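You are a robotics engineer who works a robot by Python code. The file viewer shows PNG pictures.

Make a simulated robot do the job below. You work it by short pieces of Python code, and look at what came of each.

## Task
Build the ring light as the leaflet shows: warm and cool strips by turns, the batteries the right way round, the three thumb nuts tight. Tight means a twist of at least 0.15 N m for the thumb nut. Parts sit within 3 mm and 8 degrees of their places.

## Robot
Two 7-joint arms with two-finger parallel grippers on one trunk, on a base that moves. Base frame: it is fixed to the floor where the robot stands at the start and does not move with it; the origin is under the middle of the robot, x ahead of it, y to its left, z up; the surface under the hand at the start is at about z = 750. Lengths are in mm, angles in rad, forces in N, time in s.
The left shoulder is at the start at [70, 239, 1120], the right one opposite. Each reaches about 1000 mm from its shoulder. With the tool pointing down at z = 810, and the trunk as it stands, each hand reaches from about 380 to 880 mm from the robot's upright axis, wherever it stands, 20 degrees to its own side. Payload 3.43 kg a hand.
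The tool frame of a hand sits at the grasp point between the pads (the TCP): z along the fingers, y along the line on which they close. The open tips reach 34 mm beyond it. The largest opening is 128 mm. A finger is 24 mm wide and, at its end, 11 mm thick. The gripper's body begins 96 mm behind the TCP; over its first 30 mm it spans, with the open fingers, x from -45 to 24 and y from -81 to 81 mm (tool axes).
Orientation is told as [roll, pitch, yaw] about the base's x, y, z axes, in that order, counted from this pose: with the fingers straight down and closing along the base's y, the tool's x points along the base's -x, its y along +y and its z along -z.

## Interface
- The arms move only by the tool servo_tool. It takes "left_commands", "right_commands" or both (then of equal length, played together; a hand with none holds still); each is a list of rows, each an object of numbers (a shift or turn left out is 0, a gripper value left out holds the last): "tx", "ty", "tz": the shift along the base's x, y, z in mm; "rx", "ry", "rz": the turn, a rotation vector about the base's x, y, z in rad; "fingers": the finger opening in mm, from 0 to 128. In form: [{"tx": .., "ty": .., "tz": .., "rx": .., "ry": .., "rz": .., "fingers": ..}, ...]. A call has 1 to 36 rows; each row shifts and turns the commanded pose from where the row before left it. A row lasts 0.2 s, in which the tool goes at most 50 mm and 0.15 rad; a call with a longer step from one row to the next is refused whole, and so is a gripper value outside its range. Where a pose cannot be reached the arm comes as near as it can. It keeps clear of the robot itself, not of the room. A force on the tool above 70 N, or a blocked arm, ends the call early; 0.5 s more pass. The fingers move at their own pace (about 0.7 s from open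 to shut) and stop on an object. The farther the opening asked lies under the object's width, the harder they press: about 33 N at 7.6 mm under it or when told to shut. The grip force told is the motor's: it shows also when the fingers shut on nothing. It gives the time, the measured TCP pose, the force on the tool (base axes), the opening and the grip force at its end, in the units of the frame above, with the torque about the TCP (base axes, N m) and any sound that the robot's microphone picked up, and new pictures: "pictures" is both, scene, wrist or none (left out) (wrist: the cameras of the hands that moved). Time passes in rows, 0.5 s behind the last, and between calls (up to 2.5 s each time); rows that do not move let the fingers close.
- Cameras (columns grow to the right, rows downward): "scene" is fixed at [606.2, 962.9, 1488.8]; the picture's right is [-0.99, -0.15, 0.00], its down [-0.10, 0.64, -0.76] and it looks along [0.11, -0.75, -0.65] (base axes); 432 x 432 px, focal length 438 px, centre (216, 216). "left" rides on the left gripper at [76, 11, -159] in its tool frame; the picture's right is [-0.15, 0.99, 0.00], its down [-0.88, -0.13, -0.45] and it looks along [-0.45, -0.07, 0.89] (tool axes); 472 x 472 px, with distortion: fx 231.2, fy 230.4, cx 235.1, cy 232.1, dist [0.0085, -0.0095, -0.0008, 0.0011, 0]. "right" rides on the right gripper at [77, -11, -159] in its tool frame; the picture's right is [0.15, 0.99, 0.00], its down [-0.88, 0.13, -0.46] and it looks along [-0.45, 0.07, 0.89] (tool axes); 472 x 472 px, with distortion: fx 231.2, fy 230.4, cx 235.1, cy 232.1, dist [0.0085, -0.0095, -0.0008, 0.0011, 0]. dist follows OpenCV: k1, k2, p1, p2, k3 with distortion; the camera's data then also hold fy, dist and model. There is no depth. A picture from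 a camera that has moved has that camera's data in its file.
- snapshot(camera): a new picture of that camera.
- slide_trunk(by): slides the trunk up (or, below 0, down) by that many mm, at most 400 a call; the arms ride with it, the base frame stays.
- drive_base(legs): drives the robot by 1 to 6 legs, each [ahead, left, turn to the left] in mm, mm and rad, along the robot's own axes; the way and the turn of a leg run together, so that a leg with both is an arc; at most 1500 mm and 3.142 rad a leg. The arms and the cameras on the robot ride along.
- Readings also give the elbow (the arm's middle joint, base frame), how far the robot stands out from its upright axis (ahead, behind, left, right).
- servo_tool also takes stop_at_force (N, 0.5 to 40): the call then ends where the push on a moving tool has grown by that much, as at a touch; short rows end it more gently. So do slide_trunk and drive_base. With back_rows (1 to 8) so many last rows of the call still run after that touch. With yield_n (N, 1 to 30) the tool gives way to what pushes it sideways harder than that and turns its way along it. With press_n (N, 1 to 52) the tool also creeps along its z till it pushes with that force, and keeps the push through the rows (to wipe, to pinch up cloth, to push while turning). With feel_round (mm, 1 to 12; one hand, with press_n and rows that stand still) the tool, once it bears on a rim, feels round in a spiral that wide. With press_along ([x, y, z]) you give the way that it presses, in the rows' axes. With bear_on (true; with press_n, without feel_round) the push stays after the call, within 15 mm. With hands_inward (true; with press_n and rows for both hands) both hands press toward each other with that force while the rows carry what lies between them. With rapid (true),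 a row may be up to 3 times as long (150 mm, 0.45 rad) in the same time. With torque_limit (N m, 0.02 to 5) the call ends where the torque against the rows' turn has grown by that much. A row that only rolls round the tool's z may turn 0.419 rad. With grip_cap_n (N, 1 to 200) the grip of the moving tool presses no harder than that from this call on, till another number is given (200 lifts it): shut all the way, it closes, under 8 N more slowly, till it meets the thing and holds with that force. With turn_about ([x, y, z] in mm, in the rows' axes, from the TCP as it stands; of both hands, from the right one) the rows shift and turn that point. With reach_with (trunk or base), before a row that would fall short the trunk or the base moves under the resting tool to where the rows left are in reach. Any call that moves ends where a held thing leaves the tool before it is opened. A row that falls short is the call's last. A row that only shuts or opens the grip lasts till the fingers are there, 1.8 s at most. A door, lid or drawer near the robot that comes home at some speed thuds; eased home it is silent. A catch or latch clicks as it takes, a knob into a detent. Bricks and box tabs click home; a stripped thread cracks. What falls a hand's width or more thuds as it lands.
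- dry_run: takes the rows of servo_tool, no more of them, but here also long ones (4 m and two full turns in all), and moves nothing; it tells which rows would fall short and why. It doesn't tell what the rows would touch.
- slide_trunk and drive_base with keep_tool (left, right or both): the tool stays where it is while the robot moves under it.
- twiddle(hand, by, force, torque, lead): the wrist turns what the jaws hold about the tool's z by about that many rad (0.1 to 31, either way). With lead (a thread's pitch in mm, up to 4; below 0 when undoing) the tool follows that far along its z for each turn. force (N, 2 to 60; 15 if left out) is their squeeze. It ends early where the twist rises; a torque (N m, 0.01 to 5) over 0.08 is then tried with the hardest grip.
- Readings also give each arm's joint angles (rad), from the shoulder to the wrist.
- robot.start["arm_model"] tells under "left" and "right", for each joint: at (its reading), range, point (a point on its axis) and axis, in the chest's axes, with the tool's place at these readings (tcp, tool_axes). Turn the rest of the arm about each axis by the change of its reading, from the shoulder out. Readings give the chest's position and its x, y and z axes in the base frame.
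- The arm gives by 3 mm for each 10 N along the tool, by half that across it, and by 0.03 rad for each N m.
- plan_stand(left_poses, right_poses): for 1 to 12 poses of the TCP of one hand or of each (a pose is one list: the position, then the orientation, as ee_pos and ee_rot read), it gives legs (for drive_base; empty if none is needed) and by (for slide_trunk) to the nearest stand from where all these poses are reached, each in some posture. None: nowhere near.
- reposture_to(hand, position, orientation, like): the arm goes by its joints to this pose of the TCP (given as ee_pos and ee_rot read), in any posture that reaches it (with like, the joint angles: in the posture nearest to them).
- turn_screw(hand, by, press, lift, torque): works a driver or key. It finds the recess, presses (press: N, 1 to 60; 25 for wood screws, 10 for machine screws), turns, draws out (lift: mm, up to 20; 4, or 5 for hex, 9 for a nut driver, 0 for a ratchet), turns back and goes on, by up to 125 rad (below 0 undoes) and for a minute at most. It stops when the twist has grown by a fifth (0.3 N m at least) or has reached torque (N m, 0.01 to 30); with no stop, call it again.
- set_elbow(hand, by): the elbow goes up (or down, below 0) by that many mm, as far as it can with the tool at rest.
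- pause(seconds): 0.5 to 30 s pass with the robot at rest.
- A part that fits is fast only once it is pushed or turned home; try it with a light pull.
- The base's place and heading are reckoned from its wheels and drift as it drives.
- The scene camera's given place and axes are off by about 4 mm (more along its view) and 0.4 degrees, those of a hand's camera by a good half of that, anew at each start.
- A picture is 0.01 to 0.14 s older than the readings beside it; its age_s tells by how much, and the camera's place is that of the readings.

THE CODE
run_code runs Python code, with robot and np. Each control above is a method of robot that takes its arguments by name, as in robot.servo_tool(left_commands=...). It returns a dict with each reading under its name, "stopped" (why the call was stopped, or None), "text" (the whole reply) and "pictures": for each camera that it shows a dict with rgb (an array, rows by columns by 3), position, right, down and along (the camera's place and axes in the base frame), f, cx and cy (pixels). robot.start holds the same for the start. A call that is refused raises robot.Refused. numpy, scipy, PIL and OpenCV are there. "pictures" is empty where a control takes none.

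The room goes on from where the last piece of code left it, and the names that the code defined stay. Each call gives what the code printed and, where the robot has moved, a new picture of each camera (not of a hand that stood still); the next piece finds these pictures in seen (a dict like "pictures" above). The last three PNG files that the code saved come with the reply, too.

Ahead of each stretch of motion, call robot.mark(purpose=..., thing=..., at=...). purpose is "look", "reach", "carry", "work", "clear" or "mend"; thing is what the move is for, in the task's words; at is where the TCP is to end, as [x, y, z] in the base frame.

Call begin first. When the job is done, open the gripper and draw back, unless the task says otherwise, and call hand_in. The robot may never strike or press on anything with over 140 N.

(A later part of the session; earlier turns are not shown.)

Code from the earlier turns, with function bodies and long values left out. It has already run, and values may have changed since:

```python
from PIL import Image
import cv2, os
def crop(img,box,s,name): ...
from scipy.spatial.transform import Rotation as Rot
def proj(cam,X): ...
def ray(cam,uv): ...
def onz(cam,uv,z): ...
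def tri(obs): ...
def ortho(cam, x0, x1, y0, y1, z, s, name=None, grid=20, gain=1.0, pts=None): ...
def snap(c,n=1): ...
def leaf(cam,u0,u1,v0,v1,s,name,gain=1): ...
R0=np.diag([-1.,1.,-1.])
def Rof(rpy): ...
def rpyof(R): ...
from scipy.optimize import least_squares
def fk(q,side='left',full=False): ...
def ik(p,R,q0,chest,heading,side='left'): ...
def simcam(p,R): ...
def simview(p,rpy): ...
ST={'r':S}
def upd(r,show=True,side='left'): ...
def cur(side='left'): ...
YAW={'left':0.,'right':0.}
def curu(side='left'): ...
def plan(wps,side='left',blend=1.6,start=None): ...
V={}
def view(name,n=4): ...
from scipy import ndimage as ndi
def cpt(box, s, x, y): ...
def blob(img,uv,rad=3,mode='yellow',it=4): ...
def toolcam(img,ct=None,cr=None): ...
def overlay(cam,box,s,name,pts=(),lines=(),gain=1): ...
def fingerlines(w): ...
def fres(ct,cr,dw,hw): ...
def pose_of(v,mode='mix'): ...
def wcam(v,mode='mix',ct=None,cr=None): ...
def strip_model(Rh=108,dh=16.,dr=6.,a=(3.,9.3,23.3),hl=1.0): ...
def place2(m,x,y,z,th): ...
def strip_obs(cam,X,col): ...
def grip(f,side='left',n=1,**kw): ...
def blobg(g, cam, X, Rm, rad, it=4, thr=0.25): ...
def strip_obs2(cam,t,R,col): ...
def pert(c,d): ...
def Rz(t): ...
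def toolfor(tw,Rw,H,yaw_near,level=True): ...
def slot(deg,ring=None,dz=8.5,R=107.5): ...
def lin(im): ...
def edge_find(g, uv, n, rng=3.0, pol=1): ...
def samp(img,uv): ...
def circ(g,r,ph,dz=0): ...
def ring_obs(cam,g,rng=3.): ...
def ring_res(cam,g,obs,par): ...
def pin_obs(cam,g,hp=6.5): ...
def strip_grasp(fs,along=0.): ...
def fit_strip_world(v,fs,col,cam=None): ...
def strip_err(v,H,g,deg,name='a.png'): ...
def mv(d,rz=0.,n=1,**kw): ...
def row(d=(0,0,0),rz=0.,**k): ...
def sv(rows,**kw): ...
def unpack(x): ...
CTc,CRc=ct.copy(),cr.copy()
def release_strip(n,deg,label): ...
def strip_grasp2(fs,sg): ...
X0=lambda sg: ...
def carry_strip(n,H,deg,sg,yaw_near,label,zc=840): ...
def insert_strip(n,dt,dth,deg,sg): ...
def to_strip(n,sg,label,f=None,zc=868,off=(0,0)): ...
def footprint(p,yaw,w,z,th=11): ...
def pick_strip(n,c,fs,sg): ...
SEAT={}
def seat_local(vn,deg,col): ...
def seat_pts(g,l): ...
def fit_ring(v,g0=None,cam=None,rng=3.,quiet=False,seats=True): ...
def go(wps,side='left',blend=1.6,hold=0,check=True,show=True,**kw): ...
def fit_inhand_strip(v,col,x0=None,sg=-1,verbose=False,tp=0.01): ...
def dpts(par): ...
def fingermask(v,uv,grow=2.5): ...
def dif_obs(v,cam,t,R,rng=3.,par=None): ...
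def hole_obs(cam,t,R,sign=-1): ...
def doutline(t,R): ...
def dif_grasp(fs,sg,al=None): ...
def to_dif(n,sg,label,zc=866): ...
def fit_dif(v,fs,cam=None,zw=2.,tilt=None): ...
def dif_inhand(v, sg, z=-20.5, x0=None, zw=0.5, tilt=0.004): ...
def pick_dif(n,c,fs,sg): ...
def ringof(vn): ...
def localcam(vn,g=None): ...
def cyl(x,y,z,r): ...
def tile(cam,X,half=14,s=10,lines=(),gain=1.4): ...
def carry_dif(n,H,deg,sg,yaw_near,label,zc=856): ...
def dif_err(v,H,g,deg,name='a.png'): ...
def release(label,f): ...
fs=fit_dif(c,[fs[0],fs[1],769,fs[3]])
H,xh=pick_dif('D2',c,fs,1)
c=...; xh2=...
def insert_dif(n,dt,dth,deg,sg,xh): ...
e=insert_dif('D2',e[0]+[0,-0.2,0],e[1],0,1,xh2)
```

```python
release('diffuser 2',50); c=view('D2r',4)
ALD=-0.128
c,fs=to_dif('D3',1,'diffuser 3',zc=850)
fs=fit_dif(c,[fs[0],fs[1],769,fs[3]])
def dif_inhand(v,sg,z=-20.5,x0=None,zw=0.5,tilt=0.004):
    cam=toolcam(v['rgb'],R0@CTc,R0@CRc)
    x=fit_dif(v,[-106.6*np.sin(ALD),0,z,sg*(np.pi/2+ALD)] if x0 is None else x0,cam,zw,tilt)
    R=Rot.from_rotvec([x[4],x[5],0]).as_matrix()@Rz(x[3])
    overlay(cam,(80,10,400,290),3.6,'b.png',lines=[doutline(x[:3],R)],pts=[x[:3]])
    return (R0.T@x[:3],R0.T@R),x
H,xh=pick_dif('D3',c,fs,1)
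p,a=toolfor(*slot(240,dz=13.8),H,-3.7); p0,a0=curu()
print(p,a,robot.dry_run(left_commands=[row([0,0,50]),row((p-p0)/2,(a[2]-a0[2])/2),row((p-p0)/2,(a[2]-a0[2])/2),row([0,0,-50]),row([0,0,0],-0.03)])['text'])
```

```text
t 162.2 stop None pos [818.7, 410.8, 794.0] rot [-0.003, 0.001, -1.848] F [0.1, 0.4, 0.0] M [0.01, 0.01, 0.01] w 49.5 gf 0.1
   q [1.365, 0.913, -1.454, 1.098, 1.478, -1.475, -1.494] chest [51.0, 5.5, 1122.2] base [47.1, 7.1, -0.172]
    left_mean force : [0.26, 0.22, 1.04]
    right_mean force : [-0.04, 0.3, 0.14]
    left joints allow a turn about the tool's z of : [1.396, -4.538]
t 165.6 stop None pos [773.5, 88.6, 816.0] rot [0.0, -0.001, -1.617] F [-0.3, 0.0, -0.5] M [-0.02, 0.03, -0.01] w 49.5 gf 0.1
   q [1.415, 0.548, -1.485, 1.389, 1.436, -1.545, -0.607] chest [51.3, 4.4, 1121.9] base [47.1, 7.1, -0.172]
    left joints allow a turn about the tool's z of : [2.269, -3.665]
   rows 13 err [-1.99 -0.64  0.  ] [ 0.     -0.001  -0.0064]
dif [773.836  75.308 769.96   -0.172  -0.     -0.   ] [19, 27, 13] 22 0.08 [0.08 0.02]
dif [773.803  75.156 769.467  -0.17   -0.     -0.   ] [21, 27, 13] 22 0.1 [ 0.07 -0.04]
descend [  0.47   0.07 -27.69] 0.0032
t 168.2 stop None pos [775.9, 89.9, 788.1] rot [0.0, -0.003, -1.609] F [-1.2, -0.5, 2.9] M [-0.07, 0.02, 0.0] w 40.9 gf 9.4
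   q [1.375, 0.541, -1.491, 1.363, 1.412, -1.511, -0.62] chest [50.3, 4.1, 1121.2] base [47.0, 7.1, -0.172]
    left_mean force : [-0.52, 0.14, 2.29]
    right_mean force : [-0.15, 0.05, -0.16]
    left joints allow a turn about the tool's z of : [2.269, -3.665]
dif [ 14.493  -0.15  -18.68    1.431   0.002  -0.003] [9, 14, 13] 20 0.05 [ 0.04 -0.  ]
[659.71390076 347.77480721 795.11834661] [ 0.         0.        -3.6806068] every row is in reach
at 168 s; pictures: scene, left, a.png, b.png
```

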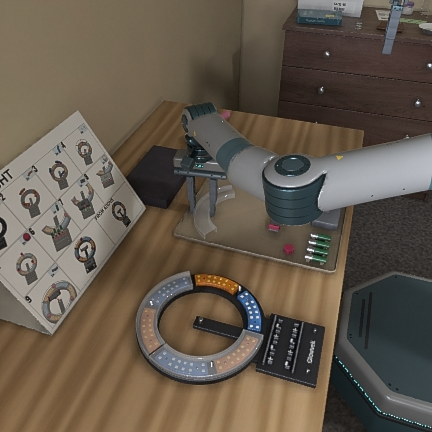

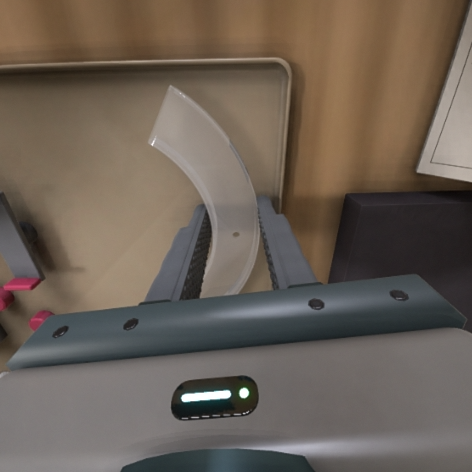

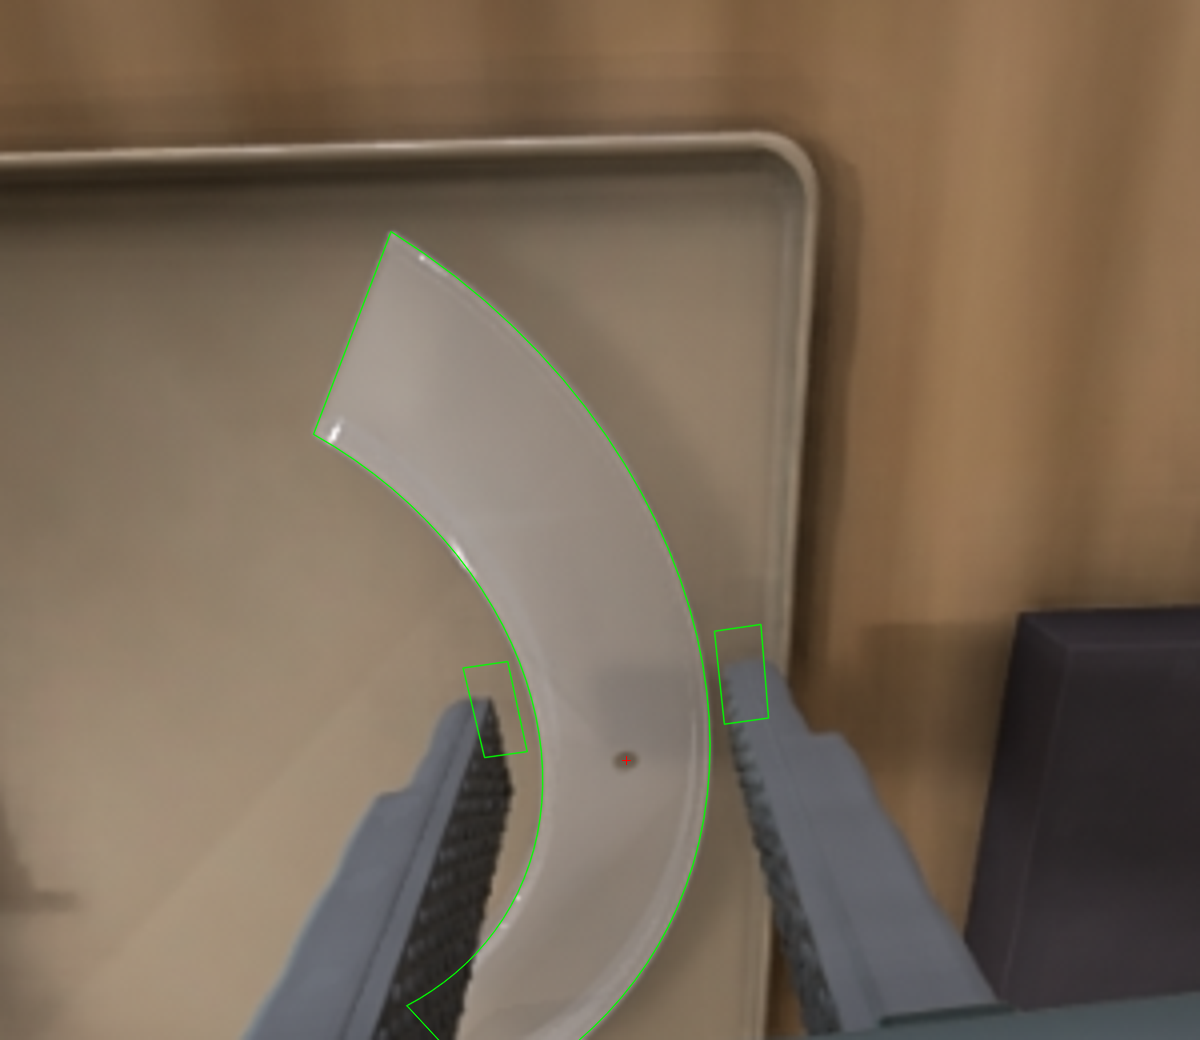

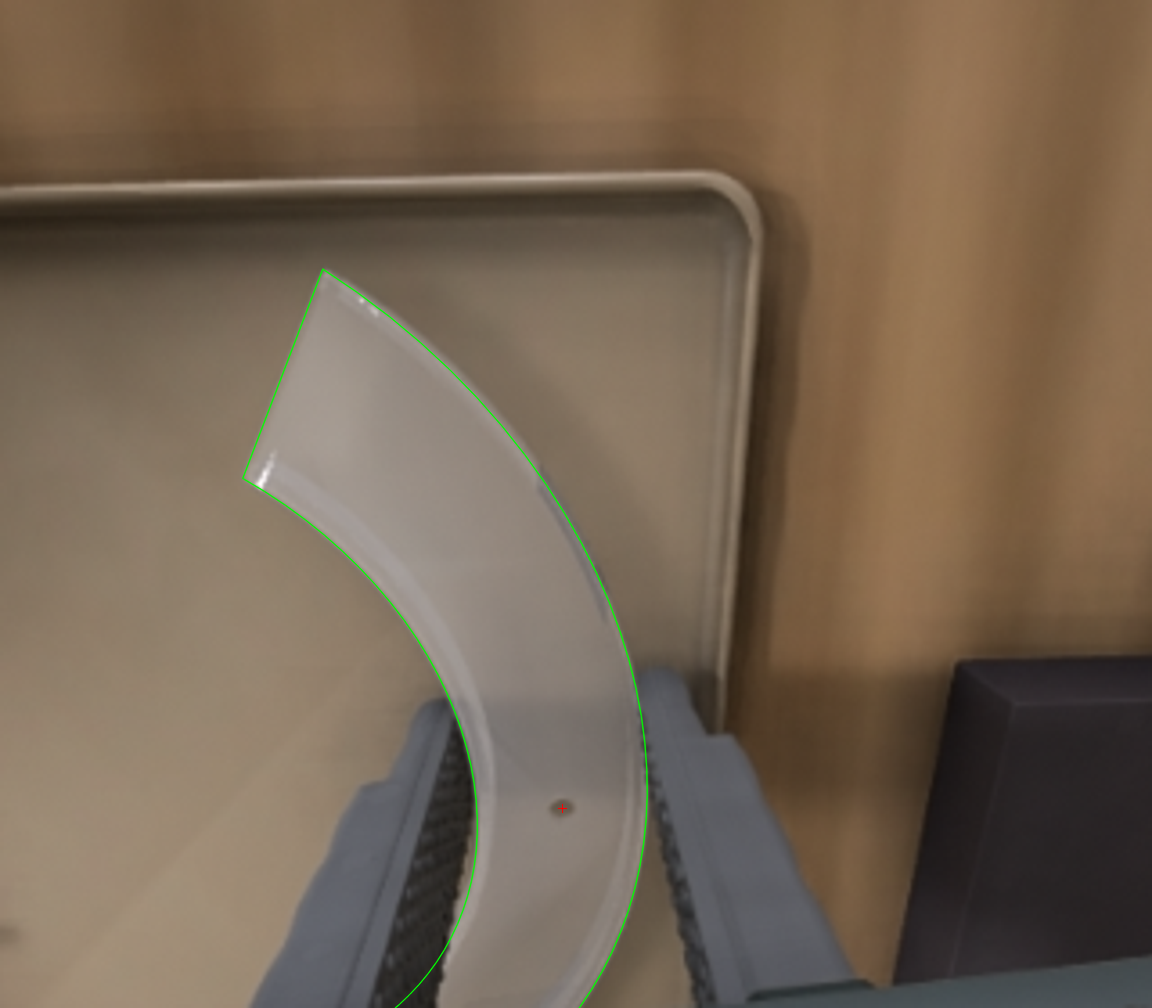

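```python
c=carry_dif('D3',H,240,1,-3.68,'diffuser 3',zc=852)
if c is not None:
    H2,xh2=dif_inhand(c,1,x0=xh,zw=3); g=fit_ring(c); e=dif_err(c,H2,g,240)
```

```text
[659.71390076 347.77480721 795.11834661] [ 0.         0.        -3.6806068]
t 174.6 stop None pos [658.5, 348.7, 815.7] rot [0.002, -0.003, 2.604] F [-0.3, 0.8, -0.8] M [-0.02, 0.01, 0.01] w 40.9 gf 9.8
   q [1.361, 1.183, -1.491, 1.848, 1.466, -1.484, -2.841] chest [50.1, 4.7, 1121.9] base [47.1, 7.1, -0.172]
    left joints allow a turn about the tool's z of : [0.175, -5.76]
   rows 27 err [-1.21  0.93  1.58] [ 0.002  -0.003   0.0014]
dif [ 14.807  -0.468 -19.188   1.438   0.004  -0.028] [9, 14, 13] 25 0.17 [0.05 0.15]
ring [714.418 438.319 764.396  -0.15 ] [0, 0] 0 [2, 11, 2, 12, 9] 0.193
hole->stud [  2.21  -1.22 -17.72] move [  2.19  -1.25 -17.72] turn -0.0027 tilt [ 0.0296 -0.0102]
at 175 s; pictures: scene, left, b.png, a.png
```

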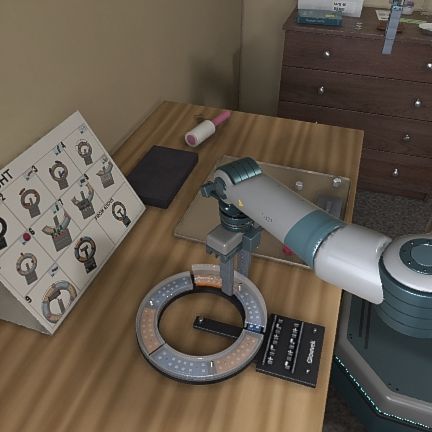

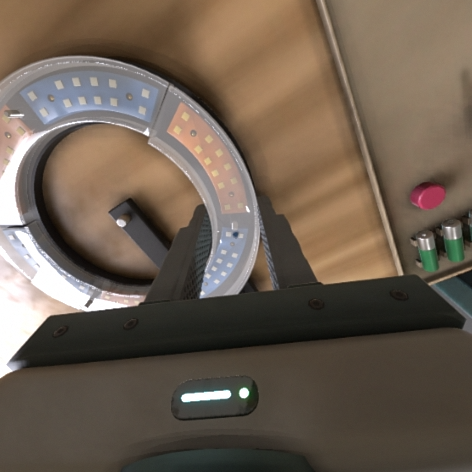

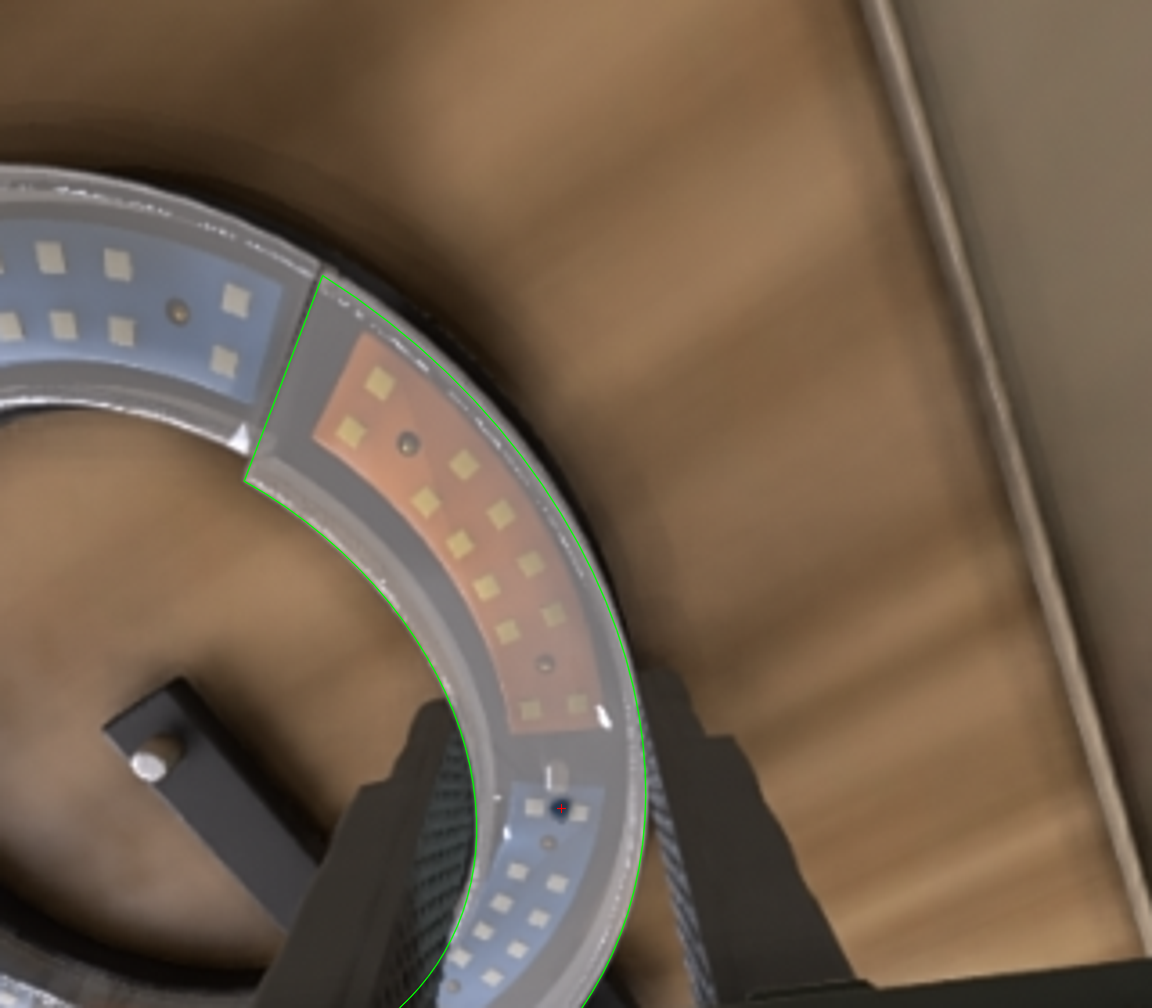

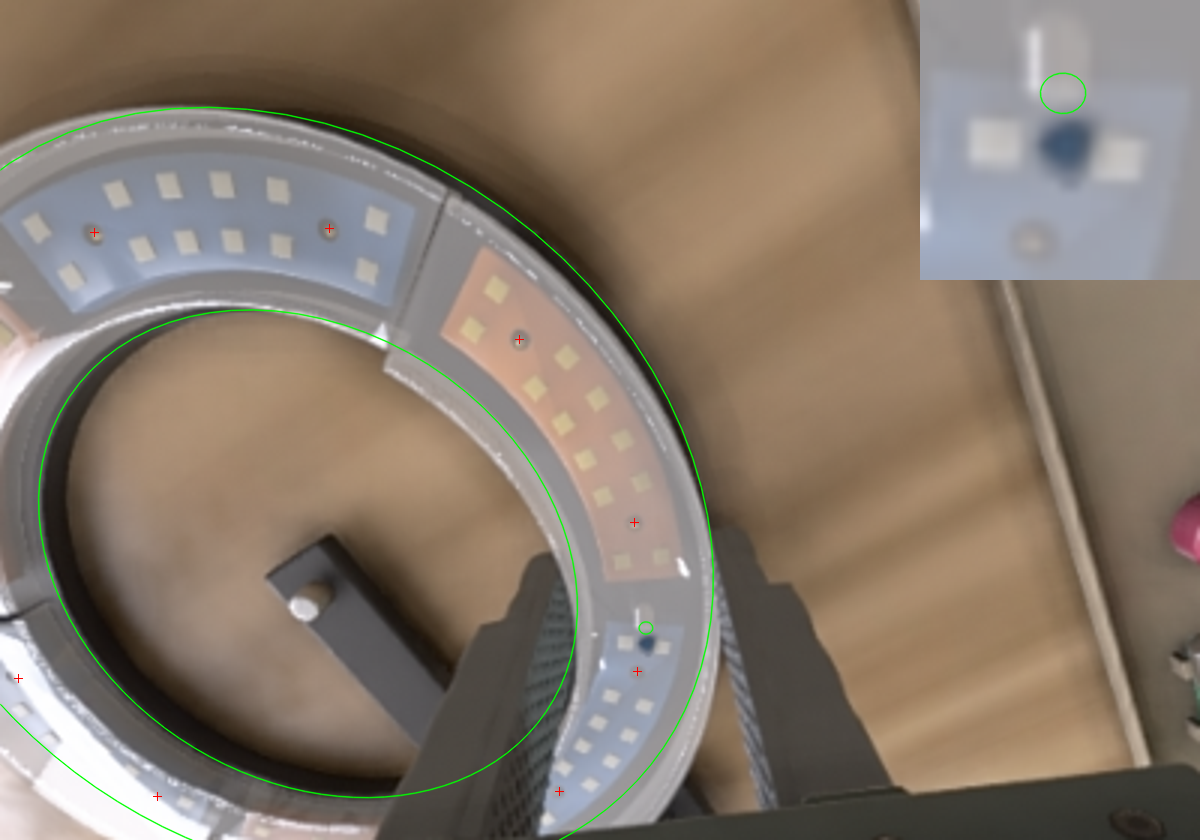

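```python
cam=wcam(c); t,R=slot(240,g,26.3); uv=proj(cam,t)+[-0.2,-0.1]; Xs=onz(cam,uv,762.8+26.3)
pt,Rt=pose_of(c); hw=onz(cam,proj(cam,pt+Rt@H2[0]),pt[2]-18.9)
dt=np.r_[(Xs-hw)[:2],762.8+13.8-hw[2]]; print(Xs,hw,dt)
e=insert_dif('D3',dt,e[1]*0.5,240,1,xh2)
```

```text
[646.93032306 354.87399915 789.1       ] [645.25338413 355.42919404 796.16014652] [  1.67693893  -0.55519489 -19.56014652]
t 177.4 stop None pos [660.2, 347.7, 797.1] rot [0.002, -0.003, 2.604] F [-0.5, 1.2, 1.0] M [0.14, 0.02, -0.06] w 40.9 gf 10.3
   q [1.389, 1.175, -1.562, 1.833, 1.464, -1.436, -2.841] chest [49.6, 5.4, 1117.0] base [47.0, 7.1, -0.172]
    left joints allow a turn about the tool's z of : [0.175, -5.76]
ring [714.321 438.308 764.507  -0.15 ] [0, 0] 0 [2, 10, 12, 9] 0.186
hole->stud [-0.16 -0.67  0.81] move [-0.18 -0.71  0.81] turn -0.0032 tilt [0.0042 0.0009]
at 177 s; pictures: scene, left, a.png
```

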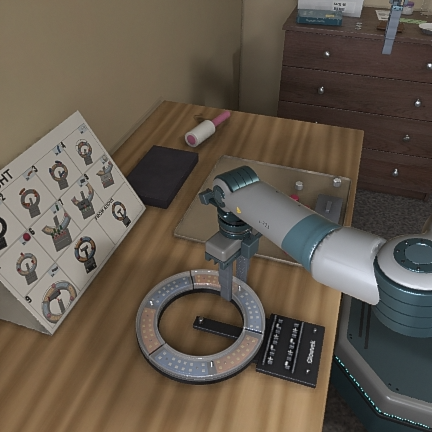

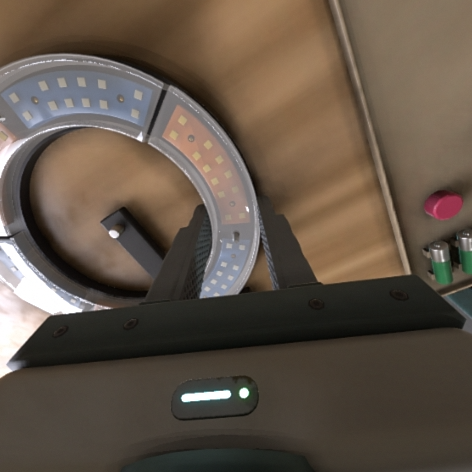

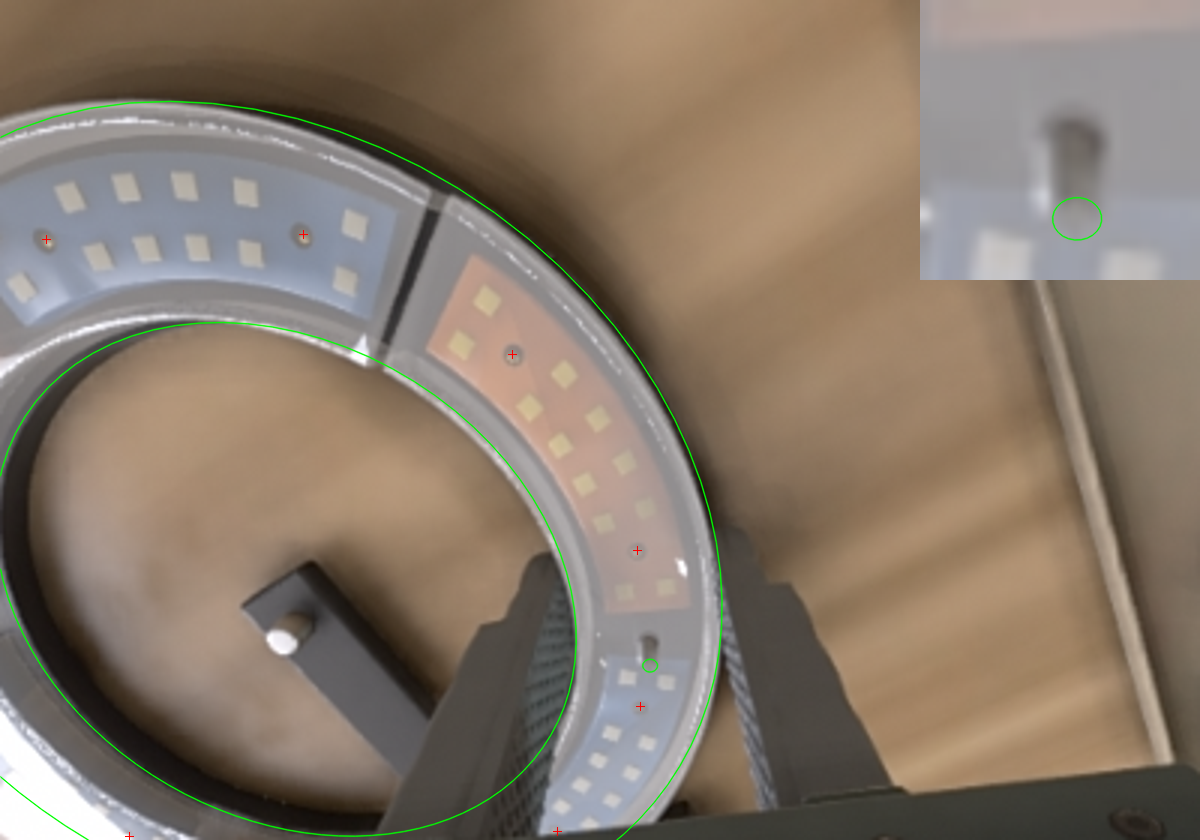

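```python
release('diffuser 3',50); c=view('D3r',4)
NUT={'N1':[548,200],'N2':[510,41],'N3':[536,1]}
T=[]
for vn,n in [('C2h','N1'),('D1h','N1'),('D1g','N1'),('D3r','N1'),('C1h','N2'),('C2h','N2'),('W3f','N2'),('w1g','N2'),('C1h','N3'),('W2h','N3'),('w1g','N3'),('W3f','N3')]:
    cam=wcam(V[vn]); x,y=NUT[n]
    T.append(tile(cam,[x,y,762],28,5,[cyl(x,y,768,12),cyl(x,y,755,12)],gain=1.2))
Image.fromarray(np.vstack([np.hstack(T[i:i+4]) for i in (0,4,8)])).save('a.png')
```

```text
t 178.0 stop None pos [660.3, 346.2, 795.5] rot [0.002, -0.003, 2.604] F [0.0, 0.3, 0.2] M [-0.03, -0.02, 0.06] w 50.1 gf 0.0
   q [1.389, 1.173, -1.562, 1.834, 1.463, -1.436, -2.841] chest [49.8, 5.2, 1116.9] base [47.1, 7.1, -0.172]
    left_mean force : [-0.2, 0.63, 0.44]
    right_mean force : [0.19, 0.15, -0.28]
    left joints allow a turn about the tool's z of : [0.175, -5.76]
at 178 s; pictures: scene, left, a.png
```

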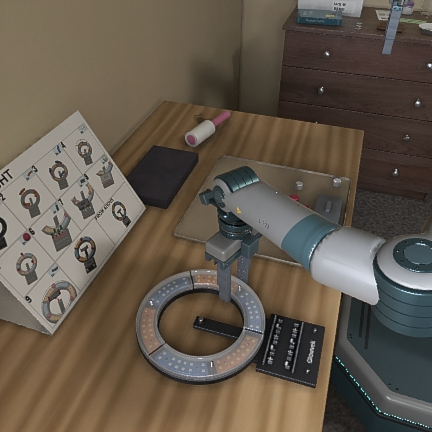

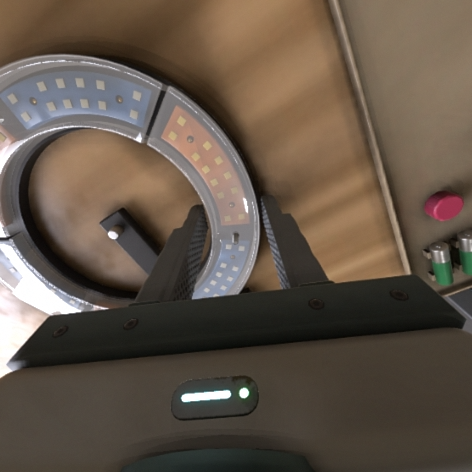

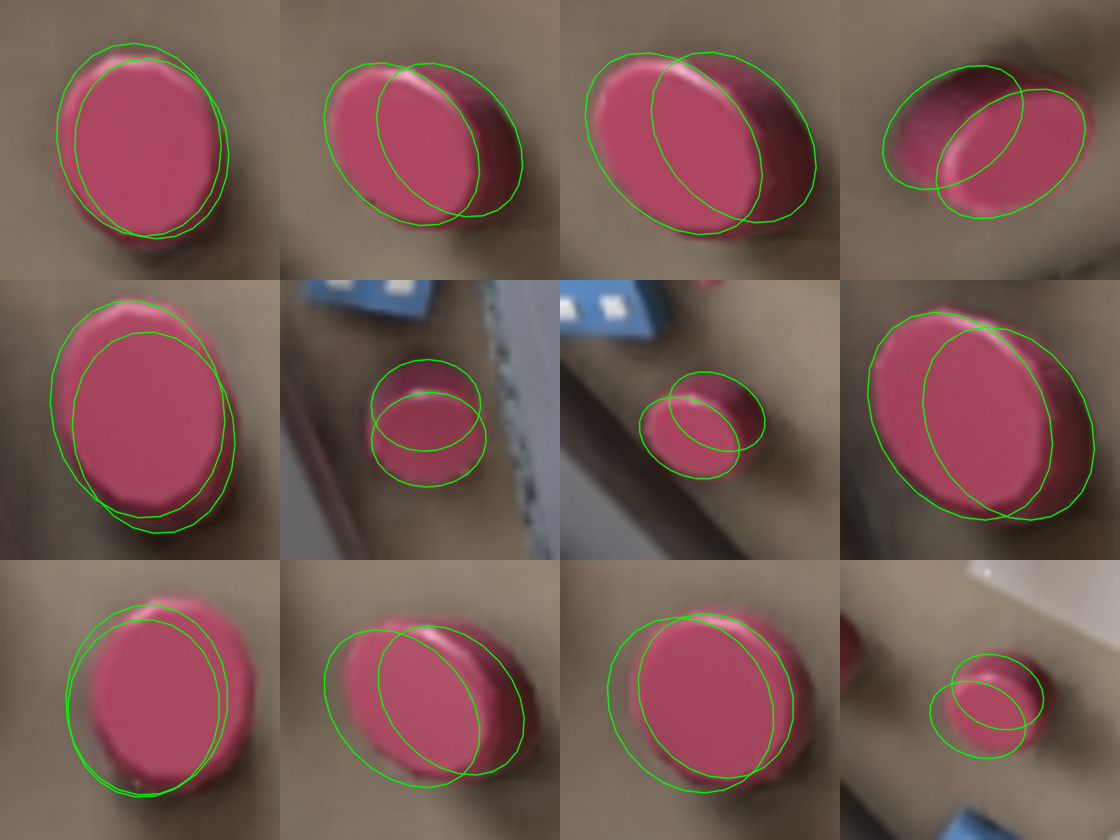

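```python
from scipy.spatial import ConvexHull
def contour_pts(v,cam,X,g,thr,half,up=4,mask=True,grow=2.0):
    uv=proj(cam,X); u0,v0=int(uv[0])-half,int(uv[1])-half
    xs=np.arange(0,2*half,1/up); A,B=np.meshgrid(xs+u0,xs+v0)
    G=ndi.map_coordinates(g,[B,A],order=1,mode='nearest'); m=(G>thr)
    lab,nl=ndi.label(m); k=lab[int((uv[1]-v0)*up),int((uv[0]-u0)*up)]
    if k==0: return np.zeros((0,2))
    m=ndi.binary_fill_holes(lab==k).astype(np.uint8)
    cs,_=cv2.findContours(m,cv2.RETR_EXTERNAL,cv2.CHAIN_APPROX_NONE); cpts=max(cs,key=len)[:,0,:][::3]/up+[u0,v0]
    ok=(cpts>[u0+0.5,v0+0.5]).all(1)&(cpts<[u0+2*half-1,v0+2*half-1]).all(1)
    if mask: ok&=fingermask(v,cpts,grow)
    return cpts[ok]
def hull_dist(cam,X,pts):
    eq=ConvexHull(proj(cam,X)).equations
    return (pts@eq[:,:2].T+eq[:,2]).max(1)
def nut_verts(R,h,ph,ch=1.0):
    a=ph+np.arange(12)*np.pi/6; e=np.stack([np.cos(a),np.sin(a),0*a],1)
    return np.vstack([(R-ch)*e+[0,0,h],R*e+[0,0,h-ch],R*e+[0,0,ch],(R-ch)*e])  # origin: bottom centre
def pink(img): im=np.asarray(img,float)+2; return (im[...,0]-im[...,1])/(im[...,0]+im[...,1])
NUT={'N1':[548,199],'N2':[510,41],'N3':[539.5,1.5]}
nv=[('C2h','N1'),('D1h','N1'),('D1g','N1'),('D3r','N1'),('C2g','N1'),('C1h','N2'),('C2h','N2'),('W3f','N2'),('w1g','N2'),('w1b','N2'),('C1h','N3'),('W2h','N3'),('w1g','N3'),('W3f','N3'),('w1b','N3'),('C1g','N3')]
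nvs=sorted(set(a for a,b in nv)); WC={n:wcam(V[n]) for n in nvs}; nn_=list(NUT)
CO={(vn,n):contour_pts(V[vn],WC[vn],np.r_[NUT[n],765],pink(V[vn]['rgb']),0.26,32) for vn,n in nv}
best=None
def res(x):
    D=x[12:].reshape(-1,6); out=[]
    for vn,n in nv:
        a=x[3+3*nn_.index(n):][:3]; out.append(hull_dist(pert(WC[vn],D[nvs.index(vn)]),nut_verts(x[0],x[1],a[2])+[a[0],a[1],x[2]],CO[vn,n])*0.3)
    out.append((D*0.25/np.r_[[0.5]*3,[0.0012]*3]).ravel()); return np.concatenate(out)
x=np.r_[12.3,13,755,np.concatenate([np.r_[NUT[n],0.] for n in nn_]),np.zeros(6*len(nvs))]
s=least_squares(res,x,loss='soft_l1',f_scale=0.1,x_scale='jac',max_nfev=25); x=s.x
for i in range(3):
    cs=[]
    for ph in np.radians(np.arange(0,30,2.)):
        y=x.copy(); y[5+3*i]=ph; cs.append(np.abs(res(y)).sum())
    x[5+3*i]=np.radians(2.*np.argmin(cs)); print(np.round(np.array(cs)-min(cs),1))
s=least_squares(res,x,loss='soft_l1',f_scale=0.1,x_scale='jac',max_nfev=25); x=s.x
print(np.round(x[:12],3),np.median(np.abs(s.fun))/0.3)
NR,NH,NZ=x[:3]
for i,n in enumerate(nn_): NUT[n]=x[3+3*i:6+3*i].copy()
T=[]
for vn,n in nv[:15]:
    cam=pert(WC[vn],x[12:].reshape(-1,6)[nvs.index(vn)]); a=NUT[n]; Vv=nut_verts(NR,NH,a[2])+[a[0],a[1],NZ]
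    T.append(tile(cam,[a[0],a[1],762],28,5,[Vv[list(range(12,24))+[12]],Vv[list(range(24,36))+[24]]],gain=1.4))
Image.fromarray(np.vstack([np.hstack(T[i:i+5]) for i in (0,5,10)])).save('a.png')
```

```text
[18.3 16.7 14.1 10.7  7.7  4.7  1.7  0.   0.   1.6  3.6  8.1 12.1 15.3 17.6]
[14.8 12.4  9.   5.7  2.7  0.4  0.   1.4  3.8  7.  10.1 13.  15.  15.9 16.2]
[14.8 16.9 17.9 17.2 15.1 12.1  8.6  4.9  1.8  0.1  0.   1.1  3.5  7.4 11.3]
[ 12.366  12.668 755.451 547.581 198.948   0.262 510.029  40.883   0.203 539.246   0.159   0.347] 0.2310288492079522
at 178 s; pictures: a.png
```

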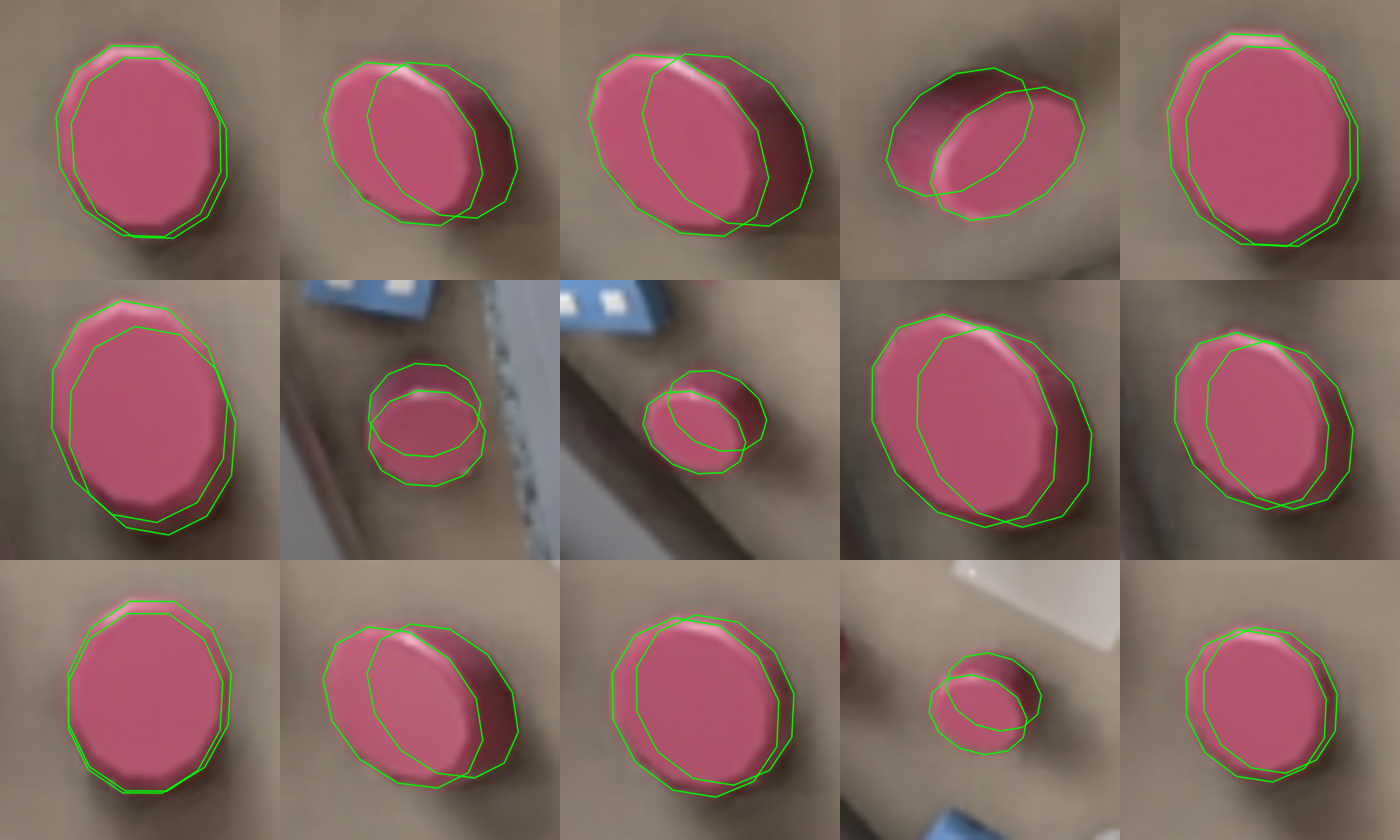

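```python
def fit_nut(v,cam,x0,zw=3.):
    pts=contour_pts(v,cam,np.r_[x0[0],x0[1],x0[2]+10],pink(v['rgb']),0.26,34)
    best=None
    for ph in x0[3]+np.array([0,0.17,-0.17]):
        def res(x): return np.r_[hull_dist(cam,nut_verts(NR,NH,x[3])+x[:3],pts),(x[2]-x0[2])*zw]
        s=least_squares(res,np.r_[x0[:3],ph],loss='soft_l1',f_scale=0.3,x_scale=[1,1,1,0.1])
        if best is None or s.cost<best.cost-1e-3: best=s
    print('nut',np.round(best.x,3),len(pts),np.median(np.abs(best.fun)).round(2)); return best.x
def nut_tile(cam,x):
    Vv=nut_verts(NR,NH,x[3])+x[:3]; return tile(cam,x[:3]+[0,0,6],36,8,[Vv[list(range(12,24))+[12]],Vv[list(range(24,36))+[24]]],gain=1.3)
def flat_yaw(ph,near): y=ph+np.pi/12; return y+np.pi/6*np.round((near-y)/(np.pi/6))
def to_nut(n,near,label,zl=45,zc=852):
    a=NUT[n]; yw=flat_yaw(a[2],near); p0,a0=curu(); g=a[:2]
    robot.mark(purpose='reach',thing=label,at=[float(g[0]),float(g[1]),790])
    d=np.r_[g,0]-p0; d[2]=0; d/=np.linalg.norm(d)
    r=go([dict(p=p0+[0,0,zl],v=25),dict(p=np.r_[(p0+15*d)[:2],max(zc,p0[2]+zl)]),dict(p=np.r_[g-10*d[:2],zc-5],a=[0,0,yw],f=35.),dict(p=np.r_[g,zc-18],v=30),dict(p=np.r_[g,814],v=20)],blend=1.8,hold=1)
    c=view(n+'h',6); x=fit_nut(c,wcam(c),np.r_[a[:2],NZ,a[2]]); return c,x,yw
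def pick_nut(n,c,x,yw):
    pt,Rt=pose_of(c); yw=flat_yaw(x[3],yw); dy=(yw-rpyof(Rt)[2]+np.pi)%(2*np.pi)-np.pi
    d=np.r_[x[:2],790.0]-pt; print('descend',np.round(d,2),round(dy,4)); assert np.linalg.norm(d[:2])<6 and -34<d[2]<-12
    r=sv([row([d[0]*0.6,d[1]*0.6,d[2]*0.2],dy*0.6),row([d[0]*0.4,d[1]*0.4,d[2]*0.3],dy*0.4),row([0,0,d[2]*0.27]),row([0,0,d[2]*0.16]),row([0,0,d[2]*0.07]),row(),row(fingers=0.),row(),row()],grip_cap_n=15)
    c=view(n+'g',4); cam=toolcam(c['rgb'],R0@CTc,R0@CRc); xh=fit_nut(c,cam,np.r_[0,0,NZ-pose_of(c)[0][2],np.pi/12])
    Image.fromarray(nut_tile(cam,xh)).save('b.png'); return xh
YAW['left']=-3.68
c,x,yw=to_nut('N1',-1.05,'thumb nut 1')
overlay(wcam(c),(140,100,340,290),5,'a.png',lines=footprint(x,yw,35,756));
```

```text
t 183.5 stop None pos [545.9, 199.9, 814.0] rot [-0.002, 0.006, -1.048] F [0.8, -0.4, -0.2] M [0.02, -0.01, 0.0] w 34.4 gf 0.1
   q [1.344, 1.009, -1.506, 2.257, 1.396, -1.55, 0.368] chest [48.9, 5.0, 1119.8] base [47.1, 7.1, -0.172]
    left joints allow a turn about the tool's z of : [3.316, -2.618]
   rows 26 err [-1.68  0.95  0.  ] [-0.002   0.006  -0.0007]
nut [547.067 200.004 755.437   0.333] 103 0.18
at 183 s; pictures: scene, left, a.png
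```

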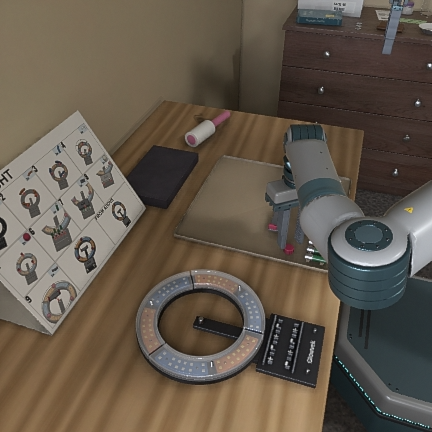

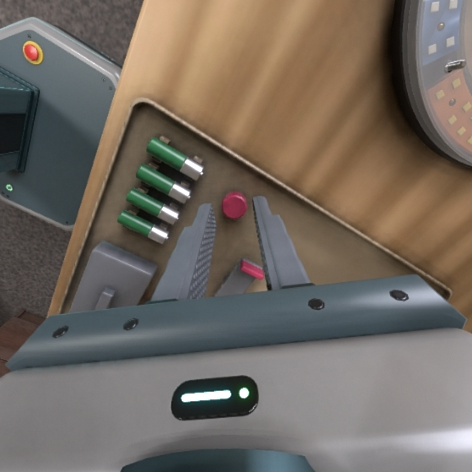

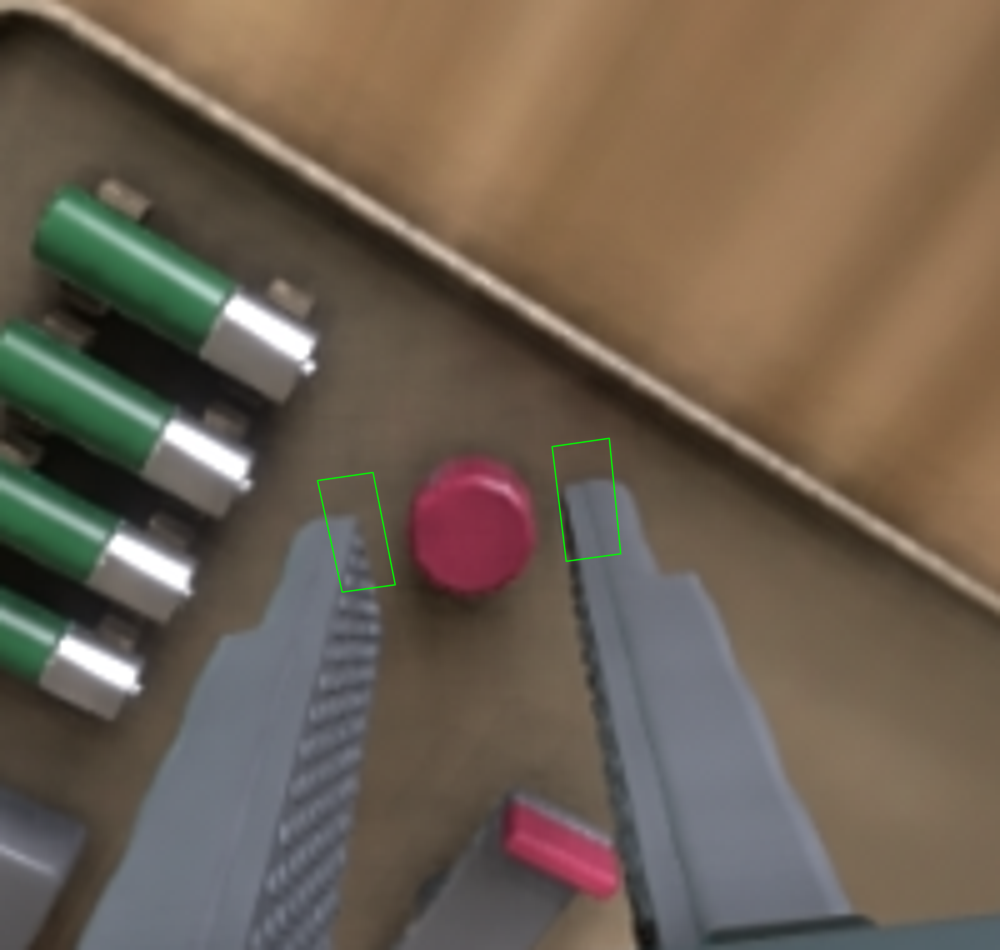

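```python
x[3]=NUT['N1'][2]
xh=pick_nut('N1',c,x,yw)
RING=np.array([714.8,439.1,762.7,-0.154])
def carry_nut(n,xh,deg,yaw,label,zc=852):
    t,_=slot(deg,dz=26.3); p=t-Rz(yaw)@xh[:3]; p0,a0=curu(); print(p)
    robot.mark(purpose='carry',thing=label,at=[float(x) for x in p])
    d=p-p0; d[2]=0; d/=np.linalg.norm(d)
    r=go([dict(p=p0+[0,0,35],v=18),dict(p=np.r_[(p0+15*d)[:2],zc],v=30),dict(p=np.r_[(p-15*d)[:2],zc],a=[0,0,yaw],v=42,w=0.135),dict(p=p+[0,0,17],v=20),dict(p=p+[0,0,5.5],v=8)],blend=2.0,hold=1)
    if r['stopped']: return None
    return view(n+'p',8)
if 22.5<ST['r']['left_grip_width']<25.5:
    c=carry_nut('N1',xh,120,0.9,'thumb nut 1')
    cam=toolcam(c['rgb'],R0@CTc,R0@CRc); xh2=fit_nut(c,cam,xh); g=fit_ring(c)
    t,_=slot(120,g,26.3); pt,Rt=pose_of(c); nb=pt+Rt@R0.T@xh2[:3]; print('nut->stud',np.round(t-nb,2))
    overlay(wcam(c),(20,20,420,300),3,'a.png',pts=[p for d_,(col,l) in SEAT.items() for p in seat_pts(g,l)],lines=[circ(g,129.6,np.linspace(0,6.3,90)),cyl(t[0],t[1],t[2],2)],gain=1.2)
```

```text
descend [  0.2   -0.24 -24.3 ] 0.0004
t 186.1 stop None pos [546.6, 200.9, 788.6] rot [-0.004, 0.007, -1.051] F [0.5, -0.4, -0.5] M [-0.04, -0.03, -0.04] w 23.4 gf 12.6
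   q [1.297, 1.004, -1.525, 2.241, 1.342, -1.52, 0.361] chest [49.0, 4.9, 1119.8] base [47.1, 7.1, -0.172]
    left_mean force : [-0.09, -0.21, -0.03]
    right_mean force : [-0.19, 0.1, 0.32]
    left joints allow a turn about the tool's z of : [3.316, -2.618]
nut [  0.375   0.194 -33.772   0.305] 57 0.27
[675.88530417 538.92647056 822.77174852]
t 191.0 stop None pos [675.9, 537.6, 827.2] rot [0.003, -0.006, 0.898] F [-0.4, 0.1, -0.8] M [0.01, 0.02, 0.01] w 23.4 gf 13.0
   q [1.302, 1.353, -1.395, 1.518, 1.508, -1.482, 1.232] chest [50.2, 5.7, 1124.8] base [47.1, 7.1, -0.172]
    left joints allow a turn about the tool's z of : [4.189, -1.745]
   rows 23 err [ 0.01 -1.33 -1.07] [ 0.003 -0.006 -0.002]
nut [  2.747  -0.792 -40.039   0.199] 59 0.36
ring [713.352 439.533 763.355  -0.153] [1, 0] 0 [9, 6, 7, 7] 0.209
nut->stud [-2.95  0.23  1.73]
at 191 s; pictures: scene, left, b.png, a.png
```

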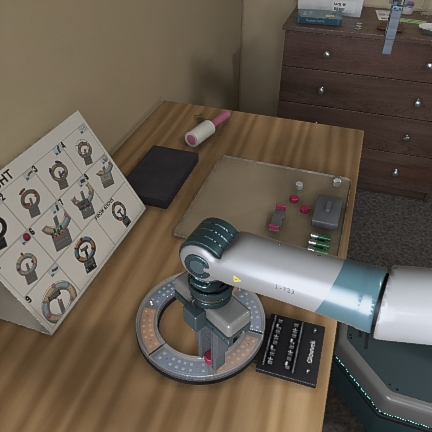

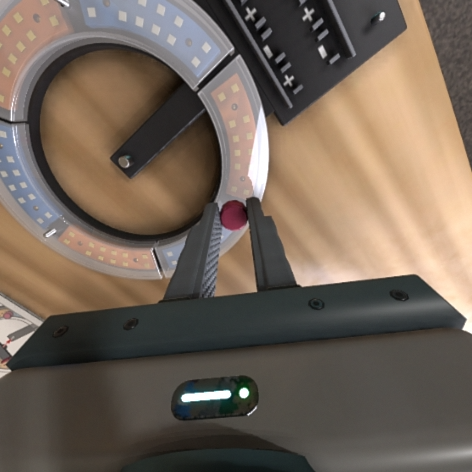

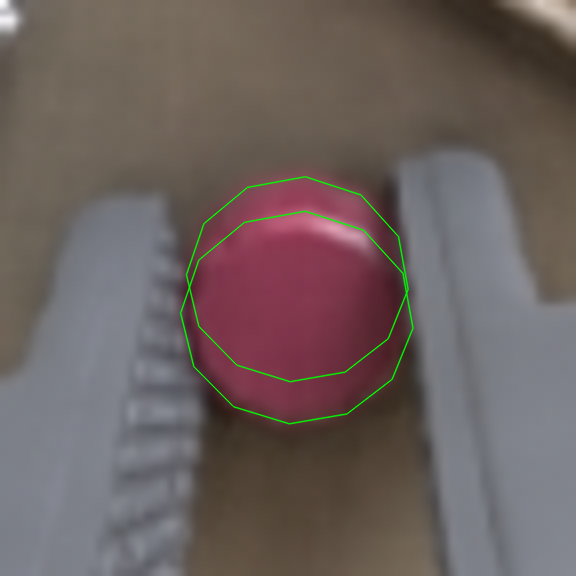

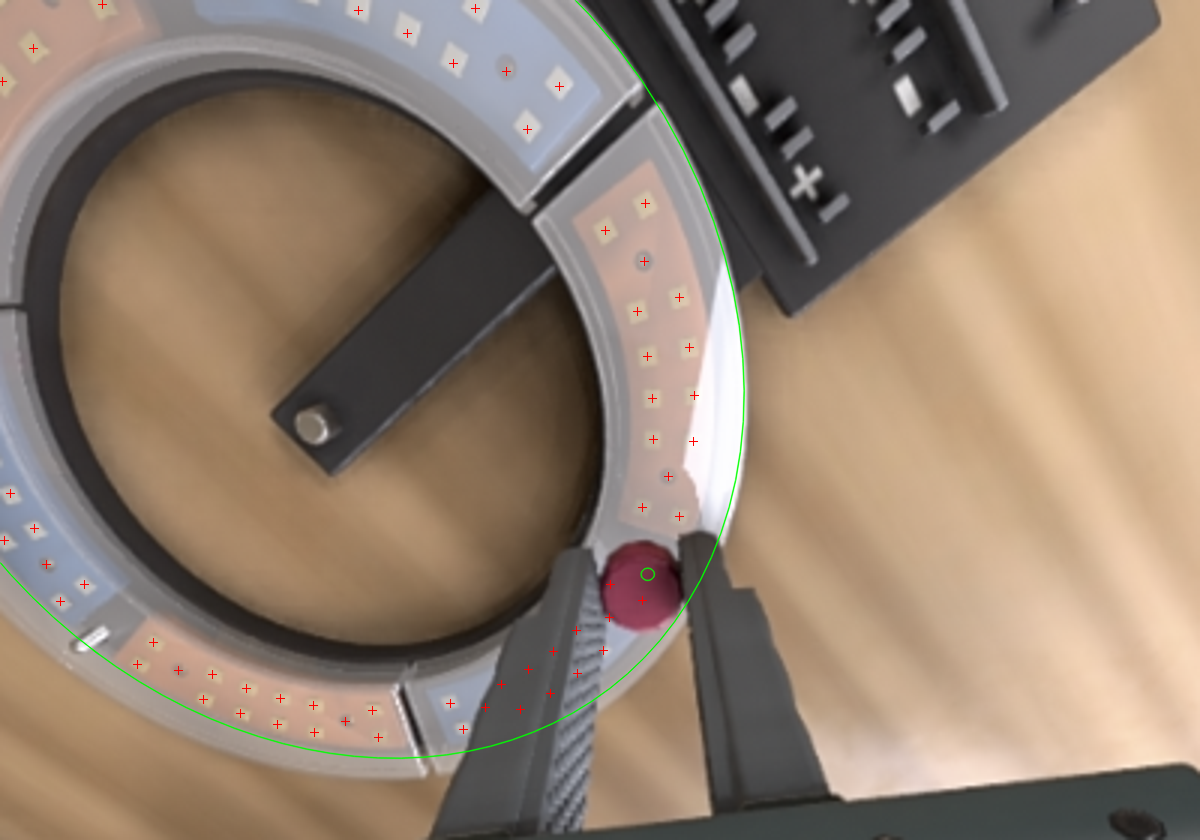

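```python
def fit_nut(v,cam,x0,thr=0.26):
    pts=contour_pts(v,cam,np.r_[x0[0],x0[1],x0[2]+10],pink(v['rgb']),thr,34)
    def res(x): return np.r_[hull_dist(cam,nut_verts(NR,NH,x0[3])+[x[0],x[1],x0[2]],pts)-x[2],x[2]*0.5]
    s=least_squares(res,np.r_[x0[:2],0],loss='soft_l1',f_scale=0.3)
    x=np.r_[s.x[:2],x0[2:4]]; print('nut',np.round(x,3),len(pts),'bias',round(s.x[2],2),np.median(np.abs(s.fun)).round(2)); return x
x0=np.r_[0,0,-33.7,np.pi/12]
cam0=toolcam(V['N1g']['rgb'],R0@CTc,R0@CRc); xh=fit_nut(V['N1g'],cam0,x0); xh2=fit_nut(c,cam,x0)
Image.fromarray(np.hstack([nut_tile(cam0,xh),nut_tile(cam,xh)])).save('b.png')
def nut_err(c,xh,deg,g=None):
    g=fit_ring(c) if g is None else g; cam=wcam(c); pt,Rt=pose_of(c)
    t,_=slot(deg,g,26.3); t2=onz(cam,proj(cam,t),0.5*(g[2]+RING[2])+26.3); nb=pt+Rt@R0.T@xh[:3]
    print('nut->stud',np.round(t-nb,2),np.round(t2-nb,2)); return t2-nb
d=nut_err(c,xh2,120)
```

```text
nut [  0.378   0.185 -33.7     0.262] 57 bias 0.24 0.19
nut [  0.073  -0.139 -33.7     0.262] 59 bias -0.87 0.15
ring [713.352 439.533 763.355  -0.153] [1, 0] 0 [9, 6, 7, 7] 0.209
nut->stud [-0.76  1.96 -4.6 ] [-0.67  2.05 -4.92]
at 191 s; pictures: b.png
```

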